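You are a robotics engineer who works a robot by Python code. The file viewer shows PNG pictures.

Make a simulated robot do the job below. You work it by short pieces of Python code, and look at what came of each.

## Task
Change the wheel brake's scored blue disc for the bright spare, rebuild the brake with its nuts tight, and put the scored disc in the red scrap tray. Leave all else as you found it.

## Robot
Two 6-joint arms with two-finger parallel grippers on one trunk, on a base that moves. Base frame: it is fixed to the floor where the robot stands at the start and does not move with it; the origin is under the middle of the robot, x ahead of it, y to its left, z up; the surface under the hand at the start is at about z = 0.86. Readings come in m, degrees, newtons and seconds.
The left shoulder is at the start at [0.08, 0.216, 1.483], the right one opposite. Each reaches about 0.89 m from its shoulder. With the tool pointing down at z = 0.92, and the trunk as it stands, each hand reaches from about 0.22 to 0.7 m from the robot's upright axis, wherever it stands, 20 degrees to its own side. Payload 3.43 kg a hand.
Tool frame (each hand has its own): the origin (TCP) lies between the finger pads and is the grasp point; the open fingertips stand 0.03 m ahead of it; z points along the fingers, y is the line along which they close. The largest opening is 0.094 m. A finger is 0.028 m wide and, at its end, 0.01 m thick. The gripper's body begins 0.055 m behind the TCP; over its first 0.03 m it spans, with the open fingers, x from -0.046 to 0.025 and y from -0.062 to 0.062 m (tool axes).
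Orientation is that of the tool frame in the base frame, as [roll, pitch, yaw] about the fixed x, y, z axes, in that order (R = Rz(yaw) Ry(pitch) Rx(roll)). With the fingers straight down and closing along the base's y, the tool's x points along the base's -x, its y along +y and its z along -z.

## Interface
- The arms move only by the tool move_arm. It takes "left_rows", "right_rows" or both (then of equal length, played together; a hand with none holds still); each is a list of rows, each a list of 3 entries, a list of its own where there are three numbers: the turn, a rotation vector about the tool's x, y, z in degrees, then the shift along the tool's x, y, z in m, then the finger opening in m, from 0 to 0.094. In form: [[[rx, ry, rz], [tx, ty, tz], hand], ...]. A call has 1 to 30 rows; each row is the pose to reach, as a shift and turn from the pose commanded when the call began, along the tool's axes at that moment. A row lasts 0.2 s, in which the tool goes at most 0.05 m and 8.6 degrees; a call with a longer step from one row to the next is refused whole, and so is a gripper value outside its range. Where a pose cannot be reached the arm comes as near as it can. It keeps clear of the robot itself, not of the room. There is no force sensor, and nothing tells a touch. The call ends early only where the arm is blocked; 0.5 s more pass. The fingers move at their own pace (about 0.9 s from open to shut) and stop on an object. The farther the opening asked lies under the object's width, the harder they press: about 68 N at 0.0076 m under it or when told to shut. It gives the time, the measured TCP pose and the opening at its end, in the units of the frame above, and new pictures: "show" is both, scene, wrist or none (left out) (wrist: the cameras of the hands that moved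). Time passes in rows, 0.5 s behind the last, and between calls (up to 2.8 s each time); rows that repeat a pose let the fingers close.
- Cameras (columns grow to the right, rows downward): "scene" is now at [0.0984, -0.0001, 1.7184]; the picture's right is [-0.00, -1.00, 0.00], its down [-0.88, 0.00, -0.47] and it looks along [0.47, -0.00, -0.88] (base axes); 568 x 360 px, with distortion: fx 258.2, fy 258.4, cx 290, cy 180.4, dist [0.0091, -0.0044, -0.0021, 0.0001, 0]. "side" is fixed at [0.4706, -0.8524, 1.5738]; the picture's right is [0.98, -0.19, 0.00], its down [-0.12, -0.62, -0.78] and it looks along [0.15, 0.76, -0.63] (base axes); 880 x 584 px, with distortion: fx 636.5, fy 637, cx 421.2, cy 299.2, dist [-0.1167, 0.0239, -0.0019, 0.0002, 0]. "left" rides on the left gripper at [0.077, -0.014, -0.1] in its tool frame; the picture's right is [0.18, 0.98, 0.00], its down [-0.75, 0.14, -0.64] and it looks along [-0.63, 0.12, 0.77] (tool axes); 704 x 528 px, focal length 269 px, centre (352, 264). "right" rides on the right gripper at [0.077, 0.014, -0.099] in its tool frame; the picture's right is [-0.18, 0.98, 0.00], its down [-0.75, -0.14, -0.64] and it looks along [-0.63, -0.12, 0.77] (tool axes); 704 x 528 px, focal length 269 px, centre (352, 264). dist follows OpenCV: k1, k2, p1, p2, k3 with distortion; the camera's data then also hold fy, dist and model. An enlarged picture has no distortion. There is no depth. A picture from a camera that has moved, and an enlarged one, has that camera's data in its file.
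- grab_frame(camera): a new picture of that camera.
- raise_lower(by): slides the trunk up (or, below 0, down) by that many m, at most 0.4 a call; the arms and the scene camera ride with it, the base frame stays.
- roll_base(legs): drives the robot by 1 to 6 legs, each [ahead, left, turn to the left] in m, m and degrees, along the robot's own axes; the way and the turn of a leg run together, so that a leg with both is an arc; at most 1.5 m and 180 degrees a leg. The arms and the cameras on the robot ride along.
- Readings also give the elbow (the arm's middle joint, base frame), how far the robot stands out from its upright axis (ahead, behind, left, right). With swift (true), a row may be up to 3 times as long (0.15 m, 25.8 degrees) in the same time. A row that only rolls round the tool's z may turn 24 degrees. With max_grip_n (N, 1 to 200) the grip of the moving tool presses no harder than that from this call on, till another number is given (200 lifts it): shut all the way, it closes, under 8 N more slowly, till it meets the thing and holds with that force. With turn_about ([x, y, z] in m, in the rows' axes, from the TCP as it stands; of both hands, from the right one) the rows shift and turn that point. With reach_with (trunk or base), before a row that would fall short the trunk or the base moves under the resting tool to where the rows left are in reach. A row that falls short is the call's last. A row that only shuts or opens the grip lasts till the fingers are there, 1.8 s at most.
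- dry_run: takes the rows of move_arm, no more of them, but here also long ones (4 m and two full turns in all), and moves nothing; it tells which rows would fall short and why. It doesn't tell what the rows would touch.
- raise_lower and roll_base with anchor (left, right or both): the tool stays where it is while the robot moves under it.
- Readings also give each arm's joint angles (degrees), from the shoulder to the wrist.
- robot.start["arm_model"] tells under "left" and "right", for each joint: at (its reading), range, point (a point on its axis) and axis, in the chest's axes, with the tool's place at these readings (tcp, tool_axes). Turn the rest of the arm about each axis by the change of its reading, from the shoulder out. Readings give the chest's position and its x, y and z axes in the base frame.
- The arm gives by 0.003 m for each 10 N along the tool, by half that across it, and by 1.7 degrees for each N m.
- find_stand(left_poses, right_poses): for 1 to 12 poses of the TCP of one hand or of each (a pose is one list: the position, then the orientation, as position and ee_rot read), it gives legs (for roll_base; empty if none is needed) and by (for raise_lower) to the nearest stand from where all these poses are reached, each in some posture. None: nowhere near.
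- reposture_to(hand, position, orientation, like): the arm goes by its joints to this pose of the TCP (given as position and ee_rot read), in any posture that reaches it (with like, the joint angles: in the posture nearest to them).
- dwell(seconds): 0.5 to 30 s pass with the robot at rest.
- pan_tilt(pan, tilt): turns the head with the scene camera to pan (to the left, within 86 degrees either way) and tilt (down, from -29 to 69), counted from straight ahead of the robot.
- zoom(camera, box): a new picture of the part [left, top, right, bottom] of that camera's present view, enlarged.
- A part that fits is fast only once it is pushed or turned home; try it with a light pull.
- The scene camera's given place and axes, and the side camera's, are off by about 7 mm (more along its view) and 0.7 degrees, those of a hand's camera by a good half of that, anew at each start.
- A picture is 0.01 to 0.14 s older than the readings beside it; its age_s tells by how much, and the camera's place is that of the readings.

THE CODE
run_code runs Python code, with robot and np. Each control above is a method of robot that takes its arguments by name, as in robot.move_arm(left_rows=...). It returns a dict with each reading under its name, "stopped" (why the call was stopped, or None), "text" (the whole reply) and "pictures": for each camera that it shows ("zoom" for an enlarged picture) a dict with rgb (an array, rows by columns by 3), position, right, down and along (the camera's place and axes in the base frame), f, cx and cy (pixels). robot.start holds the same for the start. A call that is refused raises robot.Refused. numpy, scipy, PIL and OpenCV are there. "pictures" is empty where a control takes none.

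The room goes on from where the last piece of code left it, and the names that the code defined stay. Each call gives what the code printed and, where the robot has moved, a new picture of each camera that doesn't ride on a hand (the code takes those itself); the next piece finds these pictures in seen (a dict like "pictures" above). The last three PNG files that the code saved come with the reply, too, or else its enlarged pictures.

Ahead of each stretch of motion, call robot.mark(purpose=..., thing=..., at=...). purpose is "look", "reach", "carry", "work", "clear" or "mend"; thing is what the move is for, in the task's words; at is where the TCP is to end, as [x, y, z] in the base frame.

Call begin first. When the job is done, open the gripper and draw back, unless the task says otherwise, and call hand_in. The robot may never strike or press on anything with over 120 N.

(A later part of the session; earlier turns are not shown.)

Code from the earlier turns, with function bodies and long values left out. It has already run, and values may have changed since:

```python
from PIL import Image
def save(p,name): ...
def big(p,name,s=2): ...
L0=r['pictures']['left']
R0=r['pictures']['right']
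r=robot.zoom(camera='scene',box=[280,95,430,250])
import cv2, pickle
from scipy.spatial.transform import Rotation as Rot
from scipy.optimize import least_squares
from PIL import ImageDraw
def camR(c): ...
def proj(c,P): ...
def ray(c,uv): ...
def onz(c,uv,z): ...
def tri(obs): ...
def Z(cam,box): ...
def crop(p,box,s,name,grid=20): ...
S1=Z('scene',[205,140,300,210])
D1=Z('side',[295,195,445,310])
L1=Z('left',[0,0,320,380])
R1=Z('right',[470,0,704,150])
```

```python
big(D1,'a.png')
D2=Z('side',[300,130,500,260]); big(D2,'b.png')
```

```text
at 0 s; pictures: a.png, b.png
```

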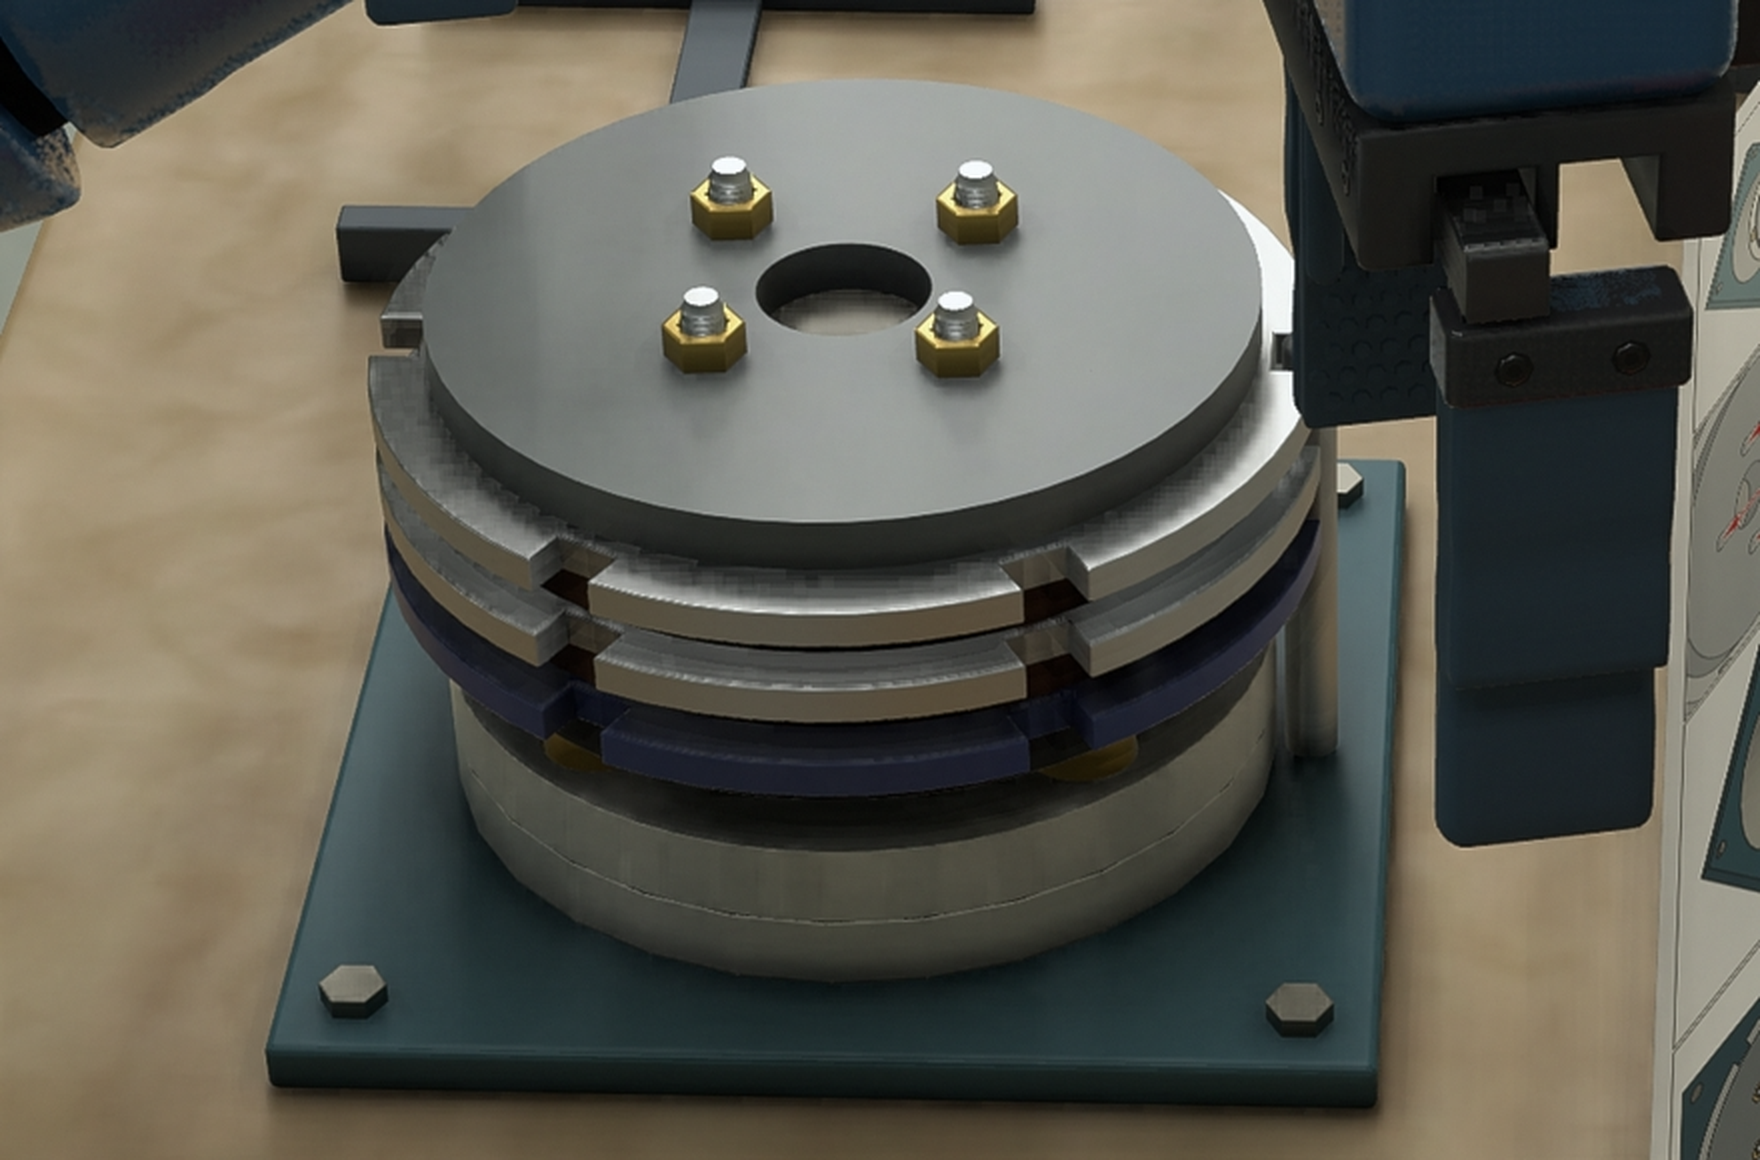

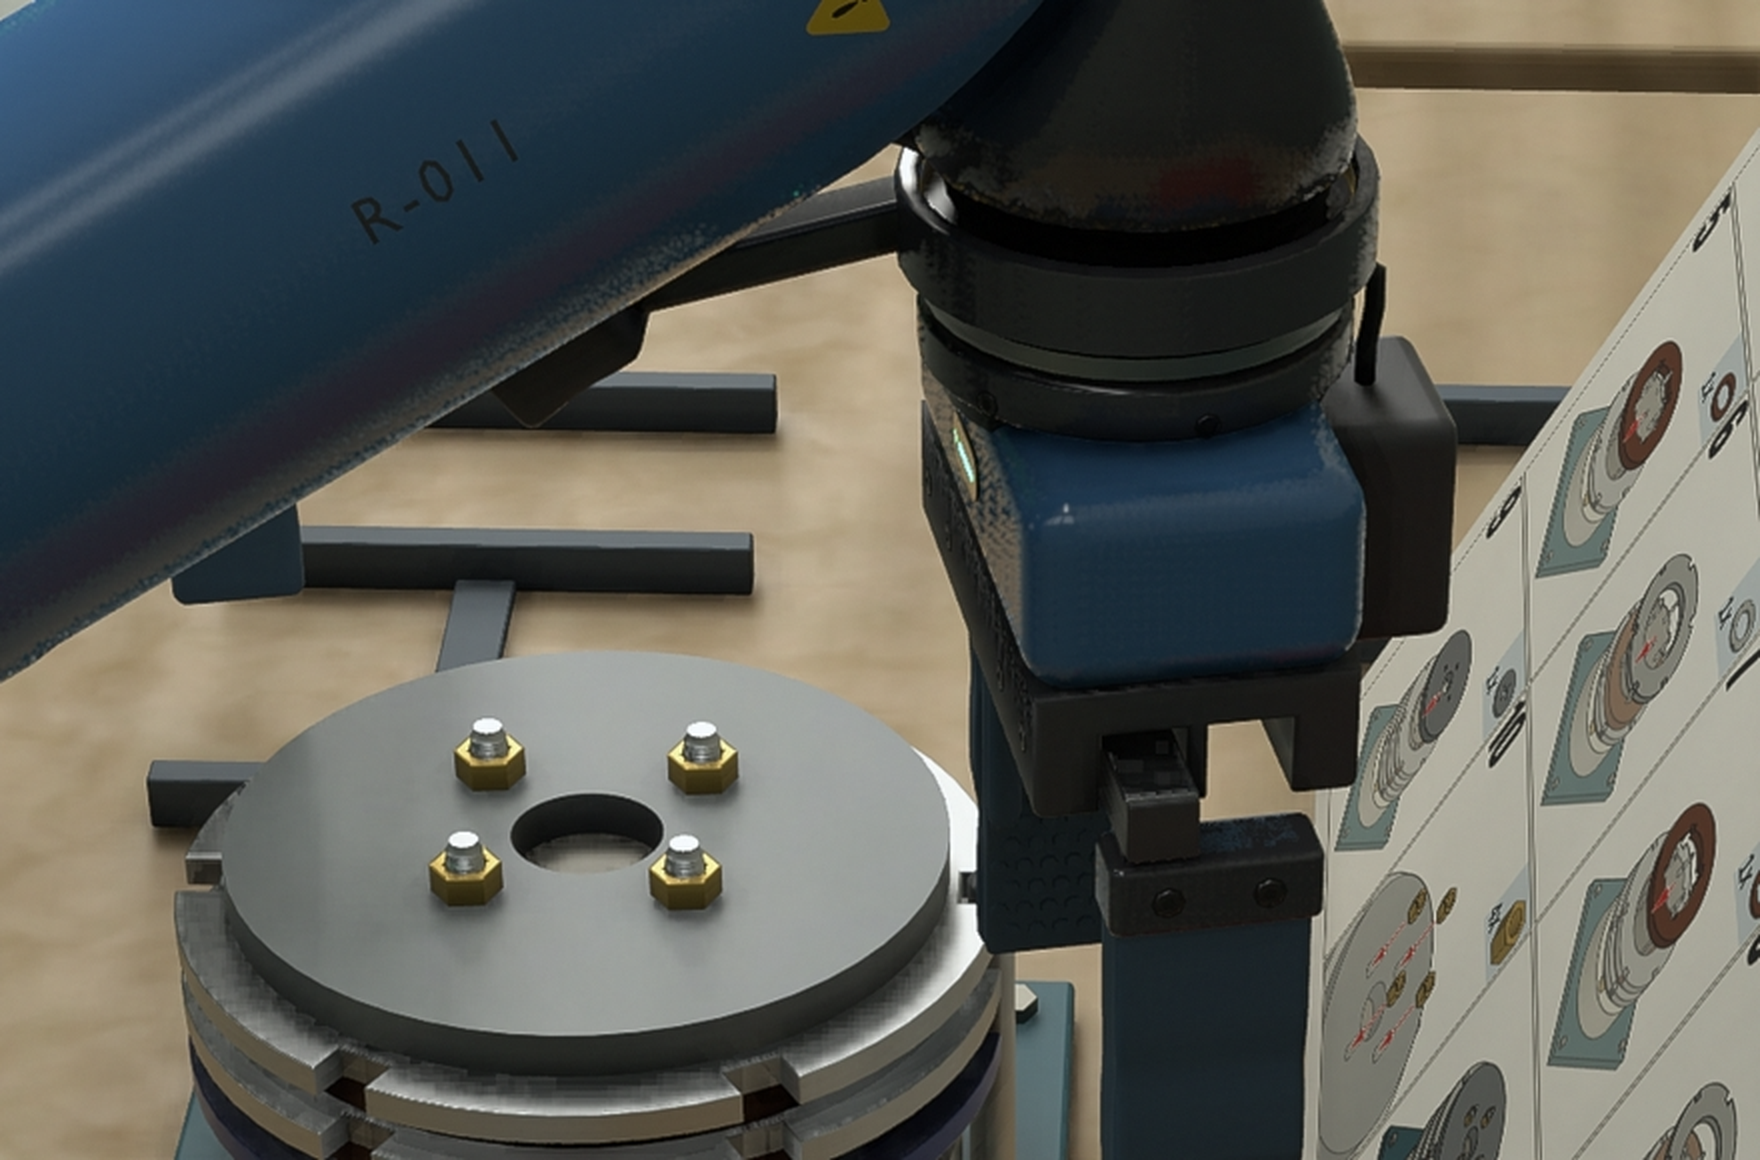

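```python
def h(*a): return np.array(a,float)/2
obs=[
 ('scene',S1,'sFL',h(488,139)),('scene',S1,'sFR',h(618,163)),('scene',S1,'sNL',h(447,251)),('scene',S1,'sNR',h(581,277)),
 ('scene',S1,'pin',h(610,38)),('scene',S1,'bNL',h(272,523)),('scene',S1,'bNR',h(740,620)),('scene',S1,'bFR',h(853,214)),
 ('side',D1,'sNL',h(729,164)),('side',D1,'sFL',h(975,168)),('side',D1,'sNR',h(701,296)),('side',D1,'sFR',h(954,300)),
 ('side',D1,'bNR',h(352,982)),('side',D1,'bFR',h(1299,1000)),
 ('left',L1,'sNL',h(265,742)),('left',L1,'sFL',h(298,876)),('left',L1,'sFR',h(67,825)),('left',L1,'bNL',h(758,411)),
 ('right',R1,'bFR',h(232,596)),('right',R1,'pin',h(1169,734))]
names=sorted(set(o[2] for o in obs))
for n in names:
    P,e=tri([(o[1],o[3]) for o in obs if o[2]==n]); print(n,P,np.round(e,4))
CAMS=['scene','side','left','right']
OFF={k:np.zeros(6) for k in CAMS}
def fix(c,name,off=None):
    off=OFF[name] if off is None else off
    R=camR(c); c2=dict(c); c2['position']=c['position']+R@off[:3]
    R2=R@Rot.from_rotvec(off[3:]).as_matrix()
    c2['right'],c2['down'],c2['along']=R2[:,0],R2[:,1],R2[:,2]; return c2
def Rz(a):
    a=np.radians(a); return np.array([[np.cos(a),-np.sin(a),0],[np.sin(a),np.cos(a),0],[0,0,1]])
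def model(m):
    cx,cy,yaw,s,zs,b,zb,rp,zp=m; R=Rz(yaw); C=np.array([cx,cy,0]); d={}
    for n,(i,j) in dict(FL=(1,1),FR=(1,-1),NL=(-1,1),NR=(-1,-1)).items():
        d['s'+n]=C+R@[i*s,j*s,zs]; d['b'+n]=C+R@[i*b,j*b,zb]
    d['pin']=C+R@[rp,0,zp]; return d
def res(x):
    m=model(x[:9]); r=[]
    offs={k:x[9+6*i:15+6*i] for i,k in enumerate(CAMS)}
    for k,c,n,uv in obs: r+=list((proj(fix(c,k,offs[k]),m[n])[0]-uv)/0.7)
    for k in CAMS:
        s=1 if k in('scene','side') else 0.55
        r+=list(offs[k][:3]/(np.array([.004,.004,.006])*s))+list(offs[k][3:]/(np.radians(.45)*s))
    return np.array(r)
x0=np.r_[0.52,0.12,-12,0.02,0.98,0.08,0.87,0.085,0.96,np.zeros(24)]
sol=least_squares(res,x0,x_scale=np.r_[.01,.01,1,[.01]*6,[.01]*24]); print(sol.x[:9]); print(sol.x[9:].reshape(4,6)); print(sol.fun.round(1))
print(np.sqrt(np.diag(np.linalg.inv(sol.jac.T@sol.jac)))[:9])
```

```text
bFR [0.6292 0.0351 0.8639] [0.0042 0.0032 0.0033]
bNL [0.499  0.2376 0.8774] [0.0009 0.0009]
bNR [0.4639 0.0717 0.863 ] [0.0025 0.0025]
pin [0.6431 0.1166 0.9642] [0.0007 0.0007]
sFL [0.5933 0.1502 0.9765] [0.0035 0.0064 0.0053]
sFR [0.5831 0.1057 0.9769] [0.0036 0.0063 0.0051]
sNL [0.5492 0.1597 0.9761] [0.004  0.0057 0.0045]
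sNR [0.5399 0.119  0.9702] [0.0031 0.0031]
[  0.5619   0.1332 -12.652    0.0225   0.9842   0.0849   0.8778   0.0841   0.9654]
[[-0.0019  0.0013 -0.0014  0.002   0.0049 -0.0027]
 [ 0.0002 -0.0032 -0.0055  0.0074 -0.0018 -0.0038]
 [-0.0019 -0.0013 -0.0013  0.002  -0.0033  0.0031]
 [ 0.0017  0.0002  0.003  -0.0029  0.0018 -0.0003]]
[ 0.  -0.2  0.   0.4  0.1  0.2 -0.7  0.2 -0.1 -0.7  0.6  0.1 -0.3  0.   0.4 -0.  -0.4  0.4  0.2  0.4 -0.5 -0.6  0.5 -0.4  0.   0.   0.2  0.1  0.4  0.9 -0.2
 -0.5 -0.3 -0.6 -0.1 -0.1  0.2  0.3 -0.1 -0.3 -0.5  0.3 -0.2  0.3  0.6 -0.3  0.1 -0.8 -0.9  0.9 -0.2 -0.5 -0.9 -0.6 -0.4  0.5 -0.8  0.7  0.8  0.1  0.9 -0.7
  0.4 -0.1]
[0.002  0.0017 0.2072 0.0001 0.0025 0.0004 0.0027 0.0007 0.0024]
at 0 s; pictures: none, as the robot has not moved
```

```python
for i,k in enumerate(CAMS): OFF[k]=sol.x[9+6*i:15+6*i].copy()
M=sol.x[:9].copy(); C=M[:2].copy(); YAW=M[2]
s1,d1,l1,r1=fix(S1,'scene'),fix(D1,'side'),fix(L1,'left'),fix(R1,'right')
def loc(P): 
    P=np.atleast_2d(P); return (P-np.r_[C,0])@Rz(YAW)
def wor(p): return np.atleast_2d(p)@Rz(YAW).T+np.r_[C,0]
def circ_fit(obs,x0,cfree=False):
    def f(x):
        r=[]
        for c,pts in obs:
            P=onz(c,np.array(pts,float)/2,x[1]); cc=x[2:4] if cfree else C
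            r+=list(np.linalg.norm(P[:,:2]-cc,axis=1)-x[0])
        return np.array(r)*1000
    s=least_squares(f,x0); return s.x,s.fun.round(2)
print('top plate top',circ_fit([(d1,[(423,318),(860,79),(1262,300),(820,522),(560,475),(1100,477)]),(s1,[(309,230),(765,210),(540,427),(400,392),(680,380)]),(r1,[(974,300),(1040,0),(1050,600),(1300,675)])],[0.075,0.97]))
print('hole',circ_fit([(d1,[(756,290),(932,287),(845,243),(845,335)]),(s1,[(490,228),(586,224),(538,185),(538,267)])],[0.015,0.97]))
print('rotor3 top',circ_fit([(d1,[(589,581),(800,615),(1023,591),(1087,571),(530,560),(368,358)]),(r1,[(790,250),(790,374),(1085,739),(845,0)])],[0.087,0.96]))
print('rotor3 bot',circ_fit([(d1,[(590,611),(800,646),(1024,622),(1088,601),(531,588)]),(r1,[(753,248),(749,368)])],[0.087,0.96]))
print('rotor2 top',circ_fit([(d1,[(595,658),(800,692),(1026,667),(1090,647),(536,637)]),(r1,[(700,247),(697,362)])],[0.087,0.94]))
print('rotor2 bot',circ_fit([(d1,[(596,688),(800,723),(1027,697),(1091,677),(537,666)]),(r1,[(665,246),(663,358)])],[0.087,0.94]))
print('rotor1 top',circ_fit([(d1,[(602,733),(1028,742),(1092,720),(543,712)]),(r1,[(620,244),(617,350)])],[0.087,0.93]))
print('rotor1 bot',circ_fit([(d1,[(603,762),(800,796),(1029,771),(1092,748),(544,739)]),(r1,[(588,243),(588,347)])],[0.087,0.93]))
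for z in (0.862,0.864,0.866): print(z,loc(onz(d1,[h(270,1087),h(1376,1107)],z)))
for z in (0.872,0.874,0.876): print(z,loc(onz(d1,[h(266,1047),h(1378,1068),h(1404,462)],z)))
```

```text
top plate top (array([0.0756, 0.9718]), array([-0.42,  0.18, -0.09, -0.56, -0.25,  2.25,  0.44, -0.15, -0.31, -1.47,  0.76, -0.69, -0.94,  0.91,  0.34]))
hole (array([0.0159, 0.9722]), array([-0.2 ,  0.07, -0.25, -0.05,  0.09, -0.03,  0.44, -0.07]))
rotor3 top (array([0.0861, 0.9602]), array([-0.48,  0.24,  0.52,  0.23, -0.29,  0.29, -0.08, -0.62,  0.15,  0.05]))
rotor3 bot (array([0.0852, 0.9532]), array([-0.49,  0.17,  0.48,  0.02, -0.56,  0.17,  0.21]))
rotor2 top (array([0.0852, 0.9434]), array([-0.34,  0.08,  0.13,  0.02,  0.05, -0.05,  0.11]))
rotor2 bot (array([0.0853, 0.9371]), array([-0.29,  0.28,  0.02, -0.07, -0.05, -0.03,  0.14]))
rotor1 top (array([0.0853, 0.9277]), array([-0.16,  0.26, -0.33,  0.28, -0.24,  0.19]))
rotor1 bot (array([0.0854, 0.9215]), array([-0.03,  0.32,  0.26, -0.66,  0.02, -0.04,  0.13]))
0.862 [[-0.0996 -0.0957  0.862 ]
 [ 0.099  -0.0953  0.862 ]]
0.864 [[-0.099  -0.0982  0.864 ]
 [ 0.0991 -0.0978  0.864 ]]
0.866 [[-0.0984 -0.1007  0.866 ]
 [ 0.0991 -0.1003  0.866 ]]
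0.872 [[-0.0991 -0.0968  0.872 ]
 [ 0.0994 -0.0967  0.872 ]
 [ 0.0985  0.0996  0.872 ]]
0.874 [[-0.0984 -0.0993  0.874 ]
 [ 0.0995 -0.0992  0.874 ]
 [ 0.0986  0.0965  0.874 ]]
0.876 [[-0.0978 -0.1018  0.876 ]
 [ 0.0995 -0.1017  0.876 ]
 [ 0.0987  0.0935  0.876 ]]
at 0 s; pictures: none, as the robot has not moved
```

```python
Sa=fix(Z('scene',[70,90,230,210]),'scene'); Sc=fix(Z('scene',[280,95,430,250]),'scene'); Ds=fix(Z('side',[240,305,390,425]),'side'); Dw=fix(Z('side',[510,215,660,315]),'side'); d2=fix(D2,'side')
sc=fix(robot.start['pictures']['scene'],'scene'); sd=fix(robot.start['pictures']['side'],'side'); l0=fix(L0,'left'); r0=fix(R0,'right')
ZT=0.864
print('rest A bar ends', tri([(l1,h(1116,397)),(d1,h(342,216))]), tri([(l1,h(947,737)),(d1,h(1033,-40))]))
for z in (0.878,0.88,0.882):
    print(z,'A',loc(onz(l0,[h(803,284),h(682,529),h(1031,394),h(866,587)],z)).round(4).tolist())
    print(z,'A scene',loc(onz(Sa,[h(833,632)],z)))
    print(z,'B',loc(onz(l0,[h(1172,459),h(1323,528),h(1121,667)],z)).round(4).tolist())
    print(z,'B scene',loc(onz(Sa,[h(334,528),h(441,350),h(512,566)],z)).round(4).tolist())
    print(z,'C scene',loc(onz(Sa,[h(747,134),h(905,162),h(832,316)],z)).round(4).tolist())
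outer=[(179,300),(707,262),(463,97),(503,97),(378,461),(423,462),(668,353),(185,343),(234,186),(690,196)]
inner=[(285,287),(603,255),(460,161),(430,381)]
for z in (0.884,0.886,0.888):
    for nm,pts in (('out',outer),('in',inner)):
        P=loc(onz(Ds,pts,z)); s=least_squares(lambda x:np.linalg.norm(P[:,:2]-x[:2],axis=1)-x[2],[0,-0.25,0.08]); print(z,nm,s.x,wor([s.x[0],s.x[1],z]),(s.fun*1000).round(1))
print('tray',onz(sd,[(426,378),(565,349),(640,459),(478,509)],0.89),onz(r0,[h(232,368),h(592,240),h(708,548)],0.89))
print('card foot',loc(onz(sc,[(213,134),(313,155)],ZT)),loc(onz(sd,[(446,343),(558,346)],ZT)))
print('card top',loc(tri([(sc,(211,53)),(sd,(528,102))])[0]))
print('spanner',onz(Dw,[(357,172),(517,410)],ZT+0.005))
print('table edge',loc(onz(sc,[(75,191),(200,222),(380,258),(419,108)],ZT)),loc(onz(sd,[(165,569),(731,580)],ZT)))
print('robot loc',loc([0,0,0]))
```

```text
rest A bar ends (array([0.4755, 0.3331, 0.8792]), [3.946627556237258e-05, 3.9466275562324564e-05]) (array([0.6044, 0.3098, 0.9184]), [0.024587853951424342, 0.024587853951424387])
0.878 A [[-0.1285, 0.1761, 0.878], [0.0053, 0.1783, 0.878], [-0.1277, 0.292, 0.878], [0.0044, 0.2943, 0.878]]
0.878 A scene [[-0.1264  0.1781  0.878 ]]
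0.878 B [[-0.1283, 0.3799, 0.878], [-0.1294, 0.4932, 0.878], [0.0023, 0.4982, 0.878]]
0.878 B scene [[-0.1275, 0.5048, 0.878], [0.0082, 0.5069, 0.878], [-0.1276, 0.3855, 0.878]]
0.878 C scene [[0.2264, 0.3876, 0.878], [0.2268, 0.2683, 0.878], [0.0902, 0.2673, 0.878]]
0.88 A [[-0.1289, 0.1755, 0.88], [0.0038, 0.1778, 0.88], [-0.1281, 0.2904, 0.88], [0.0028, 0.2927, 0.88]]
0.88 A scene [[-0.1271  0.1771  0.88  ]]
0.88 B [[-0.1287, 0.3776, 0.88], [-0.1298, 0.4898, 0.88], [0.0008, 0.4948, 0.88]]
0.88 B scene [[-0.1282, 0.503, 0.88], [0.0071, 0.5052, 0.88], [-0.1284, 0.384, 0.88]]
0.88 C scene [[0.2249, 0.3861, 0.88], [0.2252, 0.2671, 0.88], [0.089, 0.2661, 0.88]]
0.882 A [[-0.1292, 0.175, 0.882], [0.0022, 0.1772, 0.882], [-0.1285, 0.2888, 0.882], [0.0012, 0.2911, 0.882]]
0.882 A scene [[-0.1278  0.1761  0.882 ]]
0.882 B [[-0.1291, 0.3752, 0.882], [-0.1301, 0.4864, 0.882], [-0.0008, 0.4914, 0.882]]
0.882 B scene [[-0.1289, 0.5013, 0.882], [0.0061, 0.5034, 0.882], [-0.1291, 0.3825, 0.882]]
0.882 C scene [[0.2233, 0.3847, 0.882], [0.2237, 0.2659, 0.882], [0.0878, 0.2649, 0.882]]
0.884 out [-0.0592 -0.2681  0.0859] [[ 0.4454 -0.1154  0.884 ]] [-0.2  0.3 -0.2  0.2  0.   0.  -0.1  0.1  0.2 -0.3]
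0.884 in [-0.0592 -0.2679  0.0519] [[ 0.4455 -0.1152  0.884 ]] [-0. -0.  0.  0.]
0.886 out [-0.0587 -0.2701  0.0857] [[ 0.4455 -0.1175  0.886 ]] [-0.2  0.3 -0.2  0.2  0.   0.  -0.1  0.1  0.2 -0.3]
0.886 in [-0.0587 -0.2699  0.0517] [[ 0.4456 -0.1173  0.886 ]] [-0. -0.  0.  0.]
0.888 out [-0.0582 -0.2722  0.0854] [[ 0.4456 -0.1197  0.888 ]] [-0.2  0.3 -0.2  0.2  0.   0.  -0.1  0.1  0.2 -0.3]
0.888 in [-0.0581 -0.272   0.0516] [[ 0.4456 -0.1195  0.888 ]] [-0. -0.  0.  0.]
tray [[ 0.6083 -0.1905  0.89  ]
 [ 0.8389 -0.1703  0.89  ]
 [ 0.8611 -0.3973  0.89  ]
 [ 0.6269 -0.4272  0.89  ]] [[ 0.6298 -0.4226  0.89  ]
 [ 0.6027 -0.1877  0.89  ]
 [ 0.826  -0.1668  0.89  ]]
card foot [[ 0.1594  0.2195  0.864 ]
 [ 0.1486 -0.2012  0.864 ]] [[ 0.1472 -0.1977  0.864 ]
 [ 0.3339 -0.2001  0.864 ]]
card top [[0.3016 0.2059 1.1289]]
spanner [[0.9778 0.1437 0.869 ]
 [0.9766 0.0019 0.869 ]]
table edge [[-0.197   0.6154  0.864 ]
 [-0.2084  0.1304  0.864 ]
 [-0.1961 -0.4827  0.864 ]
 [ 0.4924 -0.6127  0.864 ]] [[-0.1927 -0.6174  0.864 ]
 [ 0.4908 -0.6145  0.864 ]]
robot loc [[-0.5191 -0.253   0.    ]]
at 0 s; pictures: 020_zoom.png, 021_zoom.png, 022_zoom.png
```

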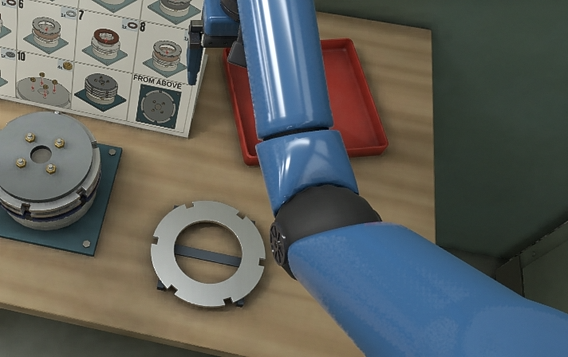

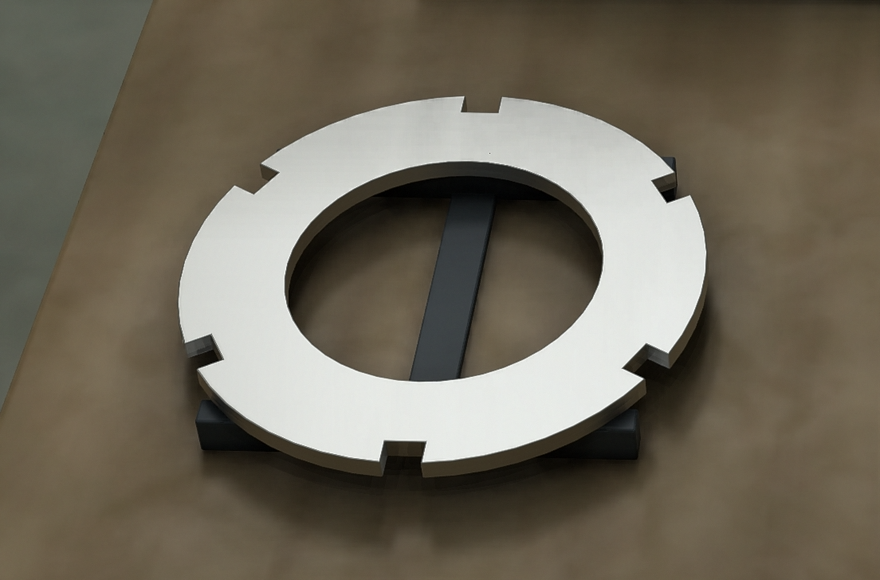

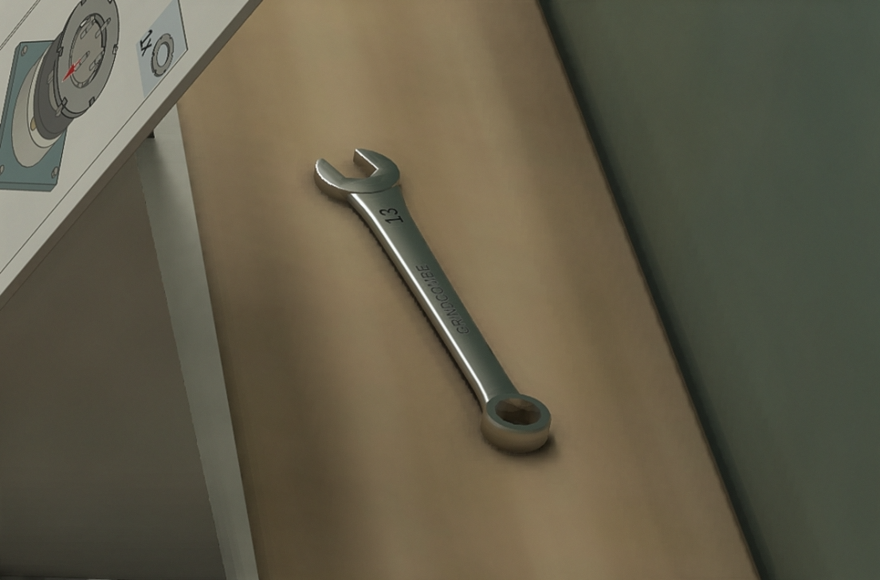

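```python
save(Z('side',[0,150,330,584]),'a.png')
big(Z('scene',[0,150,420,330]),'b.png')
Ss=fix(Z('scene',[275,170,370,240]),'scene'); big(Ss,'c.png')
pts=[(463,97),(503,97),(461,113),(498,113),(378,461),(423,462),(385,441),(426,441),(668,353),(645,344),(622,368),(646,379),(185,343),(212,335),(219,359),(197,369),(234,186),(253,193),(279,173),(261,163),(690,196),(668,202),(651,180),(675,175)]
P=loc(onz(Ds,pts,0.886))[:,:2]-[-0.0587,-0.27]
for p,q in zip(pts,P): print(p,round(np.hypot(*q)*1000,1),round(np.degrees(np.arctan2(q[1],q[0])),1))
```

```text
(463, 97) 85.3 94.9
(503, 97) 85.7 85.5
(461, 113) 76.8 94.9
(498, 113) 77.2 85.3
(378, 461) 85.8 -94.5
(423, 462) 85.8 -85.3
(385, 441) 77.5 -94.5
(426, 441) 77.1 -85.1
(668, 353) 85.6 -25.6
(645, 344) 77.0 -25.6
(622, 368) 77.2 -34.8
(646, 379) 86.4 -34.2
(185, 343) 85.8 -154.2
(212, 335) 77.1 -154.3
(219, 359) 78.4 -145.9
(197, 369) 85.9 -145.6
(234, 186) 85.8 154.6
(253, 193) 77.9 154.5
(279, 173) 77.2 145.5
(261, 163) 85.8 145.5
(690, 196) 85.4 25.4
(668, 202) 77.6 25.5
(651, 180) 77.0 34.9
(675, 175) 85.1 33.4
at 0 s; pictures: a.png, b.png, c.png
```

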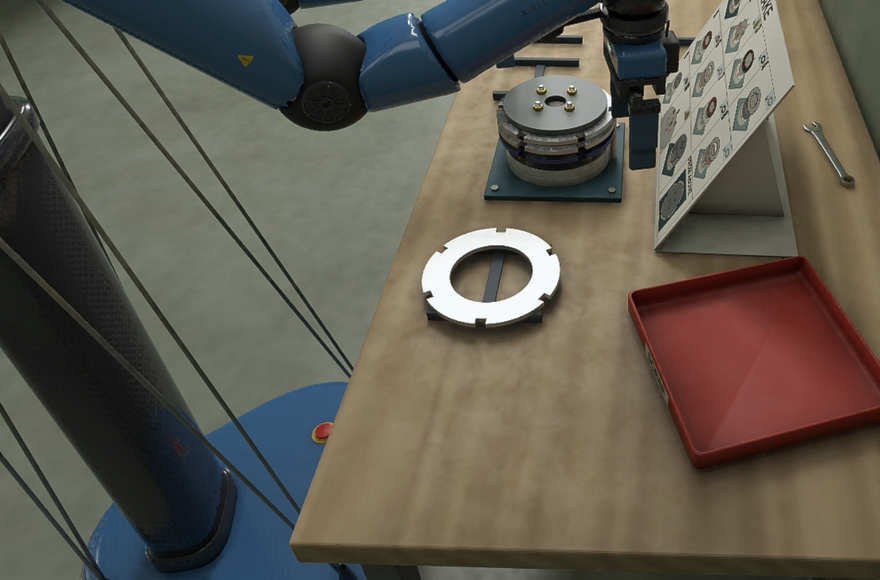

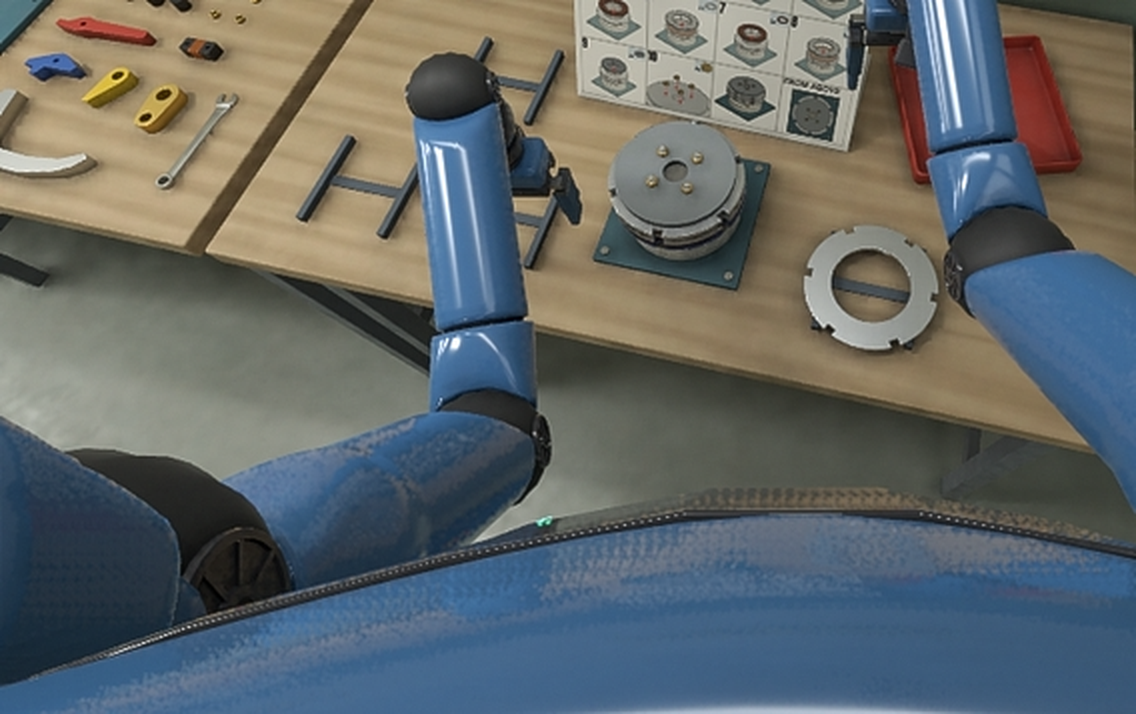

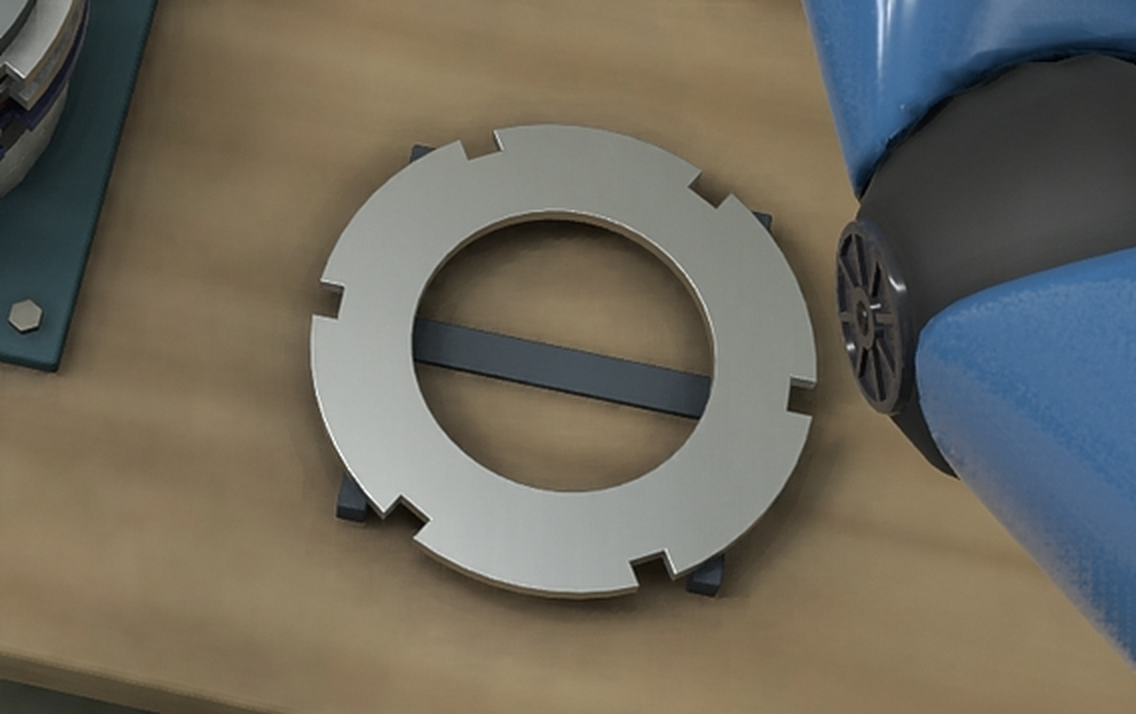

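```python
def ik2(hd,drop):
    # planar arm, tool down: returns j2,j4,j2+j4
    u0=np.array([np.hypot(.1947-.0796,.239-.2156),-.3448]); f0=np.array([np.hypot(.5009-.1947,.3014-.239),.0673])
    l1,l2=np.linalg.norm(u0),np.linalg.norm(f0); d=np.hypot(hd,drop)
    if d>l1+l2: return None
    a=np.arctan2(-drop,hd); b=np.arccos((l1*l1+d*d-l2*l2)/(2*l1*d)); a1=a-b
    e=l1*np.array([np.cos(a1),np.sin(a1)]); w=np.array([hd,-drop])-e; a2=np.arctan2(w[1],w[0])
    j2=12.96+np.degrees(a1-np.arctan2(u0[1],u0[0])); s=108.79+np.degrees(a2-np.arctan2(f0[1],f0[0]))
    return round(j2,1),round(s-j2,1),round(s,1)
print(ik2(np.hypot(.6232-.0796,.2157-.1345),.173))
def chk(xb,yb,dz=0):
    sh={'L':np.array([xb+.08,yb+.216]),'R':np.array([xb+.08,yb-.216])}
    def t(n,hn,x,y,z): 
        d=np.array([x,y])-sh[hn]; print(' ',n,hn,z,round(np.hypot(*d),3),round(np.degrees(np.arctan2(d[1],d[0]))),ik2(np.hypot(*d),1.483+dz-z-.205))
    t('nut','L',-.0225,.0225,1.04)
    for z in (.945,1.03): t('brake','L',0,.0855,z); t('brake','R',0,-.0855,z)
    for z in (.903,1.03): t('A','L',-.062,.32,z); t('A','R',-.062,.15,z)
    for z in (.905,): t('spare','L',-.102,-.196,z); t('spare','R',-.016,-.344,z)
    for z in (.895,): t('park','L',-.133,-.386,z); t('park','R',-.047,-.534,z)
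    t('tray','R',.2,-.37,.9)
for a in ((-.47,-.07,0),(-.49,-.05,0),(-.47,-.09,-0.02)): print(a); chk(*a)
print(robot.start['left_position'],robot.start['left_ee_rot'])
```

```text
(np.float64(36.4), np.float64(77.8), np.float64(114.2))
(-0.47, -0.07, 0)
  nut L 1.04 0.388 -19 (np.float64(8.4), np.float64(109.4), np.float64(117.7))
  brake L 0.945 0.395 -9 (np.float64(6.2), np.float64(94.6), np.float64(100.8))
  brake R 0.945 0.439 27 (np.float64(13.2), np.float64(85.4), np.float64(98.7))
  brake L 1.03 0.395 -9 (np.float64(8.9), np.float64(106.8), np.float64(115.7))
  brake R 1.03 0.439 27 (np.float64(15.4), np.float64(97.8), np.float64(113.3))
  A L 0.903 0.371 28 (np.float64(2.4), np.float64(91.7), np.float64(94.0))
  A R 0.903 0.546 53 (np.float64(36.1), np.float64(41.6), np.float64(77.7))
  A L 1.03 0.371 28 (np.float64(5.4), np.float64(111.3), np.float64(116.6))
  A R 1.03 0.546 53 (np.float64(32.9), np.float64(70.2), np.float64(103.1))
  spare L 0.905 0.447 -50 (np.float64(14.9), np.float64(75.9), np.float64(90.8))
  spare R 0.905 0.378 -9 (np.float64(3.5), np.float64(90.7), np.float64(94.2))
  park L 0.895 0.591 -64 None
  park R 0.895 0.423 -36 (np.float64(11.0), np.float64(79.5), np.float64(90.5))
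  tray R 0.9 0.596 -8 None
(-0.49, -0.05, 0)
  nut L 1.04 0.413 -20 (np.float64(12.1), np.float64(104.3), np.float64(116.5))
  brake L 0.945 0.418 -11 (np.float64(9.9), np.float64(89.9), np.float64(99.8))
  brake R 0.945 0.448 24 (np.float64(14.8), np.float64(83.3), np.float64(98.0))
  brake L 1.03 0.418 -11 (np.float64(12.3), np.float64(102.2), np.float64(114.5))
  brake R 1.03 0.448 24 (np.float64(16.9), np.float64(95.8), np.float64(112.6))
  A L 0.903 0.381 24 (np.float64(3.8), np.float64(89.9), np.float64(93.8))
  A R 0.903 0.542 50 (np.float64(35.1), np.float64(43.3), np.float64(78.4))
  A L 1.03 0.381 24 (np.float64(6.8), np.float64(109.5), np.float64(116.3))
  A R 1.03 0.542 50 (np.float64(32.3), np.float64(71.2), np.float64(103.5))
  spare L 0.905 0.475 -50 (np.float64(20.0), np.float64(68.5), np.float64(88.5))
  spare R 0.905 0.402 -11 (np.float64(7.2), np.float64(86.1), np.float64(93.4))
  park L 0.895 0.618 -63 None
  park R 0.895 0.451 -36 (np.float64(15.8), np.float64(72.8), np.float64(88.6))
  tray R 0.9 0.619 -10 None
(-0.47, -0.09, -0.02)
  nut L 1.04 0.382 -16 (np.float64(8.7), np.float64(112.8), np.float64(121.5))
  brake L 0.945 0.392 -6 (np.float64(6.1), np.float64(98.3), np.float64(104.4))
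  brake R 0.945 0.448 29 (np.float64(15.0), np.float64(86.6), np.float64(101.6))
  brake L 1.03 0.392 -6 (np.float64(9.6), np.float64(109.7), np.float64(119.3))
  brake R 1.03 0.448 29 (np.float64(17.8), np.float64(98.1), np.float64(115.9))
  A L 0.903 0.381 31 (np.float64(3.9), np.float64(93.5), np.float64(97.4))
  A R 0.903 0.562 54 (np.float64(39.0), np.float64(39.9), np.float64(79.0))
  A L 1.03 0.381 31 (np.float64(8.0), np.float64(111.8), np.float64(119.8))
  A R 1.03 0.562 54 (np.float64(36.4), np.float64(67.8), np.float64(104.1))
  spare L 0.905 0.432 -48 (np.float64(12.1), np.float64(83.3), np.float64(95.5))
  spare R 0.905 0.376 -6 (np.float64(3.0), np.float64(94.8), np.float64(97.9))
  park L 0.895 0.573 -63 (np.float64(44.9), np.float64(27.3), np.float64(72.2))
  park R 0.895 0.412 -34 (np.float64(8.8), np.float64(85.9), np.float64(94.7))
  tray R 0.9 0.593 -6 None
[0.5019, 0.3014, 0.9995] [180.0, 0.0, 180.0]
at 0 s; pictures: none, as the robot has not moved
```

```python
ST={'r':robot.start}
def rd(r):
    ST['r']=r
    if r.get('stopped'): print('STOPPED:',r['stopped'])
    return r
def meas(hn,r=None):
    r=r or ST['r']; return np.array(r[hn+'_position'],float),Rot.from_euler('xyz',r[hn+'_ee_rot'],degrees=True).as_matrix()
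def show(r=None):
    r=r or ST['r']
    for hn in('left','right'):
        p,R=meas(hn,r); print(hn,'loc',loc(p)[0],'psi',round((np.degrees(np.arctan2(R[1,0],R[0,0]))-YAW)%360,2),'zaxis',(Rz(-YAW)@R[:,2]).round(4),'w',r[hn+'_grip_width'],'j',r[hn+'_joint angles'])
    print('t',r['time_s'],'base',r['robot x, y, heading'],'chest',r['chest position'])
def leg_to(xl,yl,r=None):
    r=r or ST['r']; cp=np.array(r['chest position']); ax=np.array(r['chest axes'][0]); hd=np.degrees(np.arctan2(ax[1],ax[0]))
    d=Rz(-hd)@(wor([xl,yl,0])[0]-np.r_[cp[:2],0]); th=YAW-hd
    v=Rz(-th/2)@d/np.sinc(np.radians(th)/2/np.pi); return [float(v[0]),float(v[1]),float(th)]
leg=leg_to(-0.485,-0.01); print(leg)
robot.mark(purpose='reach',thing='nuts of the wheel brake',at=wor([0.017,0.291,1.02])[0].tolist())
rd(robot.raise_lower(by=0.02)); r=rd(robot.roll_base(legs=[leg])); print(r['text']); show()
```

```text
[0.06057460460889758, 0.23852618369115594, -12.651987797288895]
time_s: 3.3
left_position: [0.6433, 0.4137, 1.0191]
left_ee_rot: [-179.8, -0.1, 167.4]
left_grip_width: 0.0942
left_joint angles: [11.5, 13.0, 0.0, 95.9, 0.0, -108.9, -11.5]
left_elbow: [0.3293, 0.4167, 1.1567]
right_position: [0.6668, -0.0389, 1.1236]
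right_ee_rot: [-180.0, -0.1, 167.4]
right_grip_width: 0.0941
right_joint angles: [-8.5, 36.4, 0.0, 77.9, 0.0, -114.3, 8.5]
right_elbow: [0.3652, -0.0192, 1.2287]
trunk travel left (down, up): [-0.833, 0.007]
robot x, y, heading: [0.0858, 0.227, -12.7]
stands out: [0.671, 0.373, 0.367, 0.334]
chest position: [0.0887, 0.2289, 1.5013]
chest axes: [[0.9757, -0.2189, -0.0011], [0.2189, 0.9757, -0.002], [0.0015, 0.0017, 1.0]]
head pan, tilt: [-0.2, 62.2]
left loc [0.018  0.2916 1.0191] psi 180.05 zaxis [-0.0017 -0.0035 -1.    ] w 0.0942 j [11.5, 13.0, 0.0, 95.9, 0.0, -108.9, -11.5]
right loc [ 0.14   -0.1449  1.1236] psi 180.05 zaxis [-0.0017 -0.     -1.    ] w 0.0941 j [-8.5, 36.4, 0.0, 77.9, 0.0, -114.3, 8.5]
t 3.3 base [0.0858, 0.227, -12.7] chest [0.0887, 0.2289, 1.5013]
at 3 s; pictures: scene, side
```

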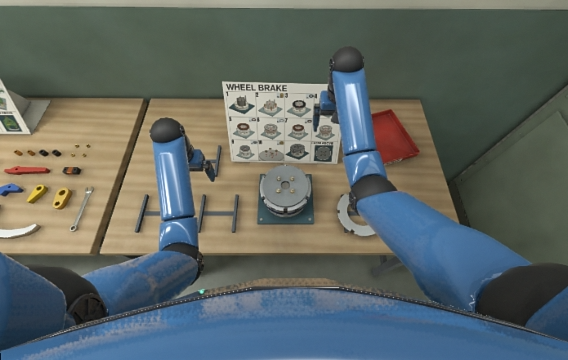

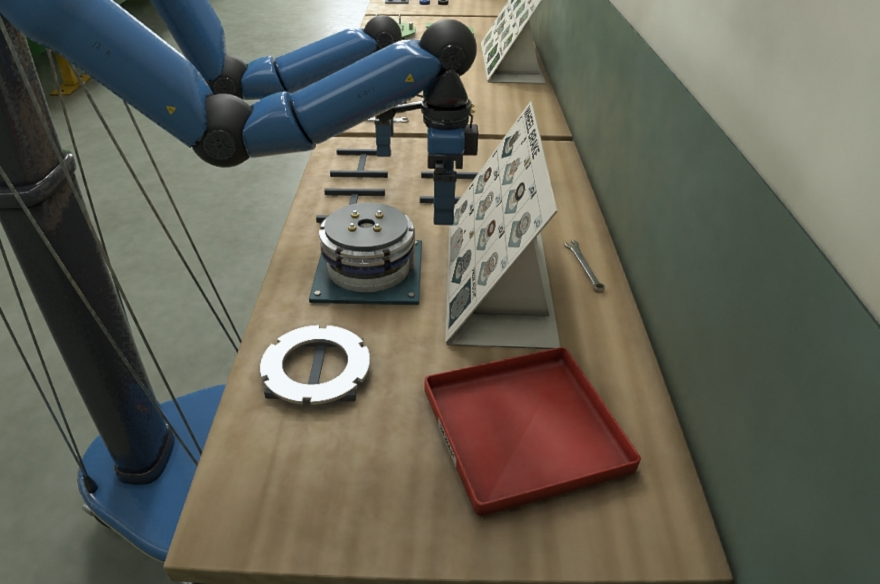

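```python
def overlay(c,name,pts=(),lines=(),s=2):
    im=Image.fromarray(c['rgb']); im=im.resize((im.width*s,im.height*s),Image.LANCZOS); d=ImageDraw.Draw(im)
    for P in pts:
        u,v=proj(c,P)[0]*s; d.line([u-5,v,u+5,v],fill=(255,0,0)); d.line([u,v-5,u,v+5],fill=(255,0,0))
    for Ln in lines:
        for u,v in proj(c,Ln)*s: d.point([u,v],fill=(0,255,0)); d.point([u+1,v],fill=(0,255,0))
    im.save(name)
def circ(x,y,z,R,n=180): 
    a=np.linspace(0,2*np.pi,n,endpoint=False); return wor(np.stack([x+R*np.cos(a),y+R*np.sin(a),z+0*a],1))
S2=Z('scene',[238,160,333,228]); overlay(fix(S2,'scene'),'a.png',model(M).values(),[circ(0,0,.972,.0756)])
D3=Z('side',[295,195,445,310]); overlay(fix(D3,'side'),'b.png',model(M).values(),[circ(0,0,.972,.0756)])
D4=Z('side',[350,110,500,240]); big(D4,'c.png')
rest1=ST['r']
```

```text
at 3 s; pictures: a.png, b.png, c.png
```

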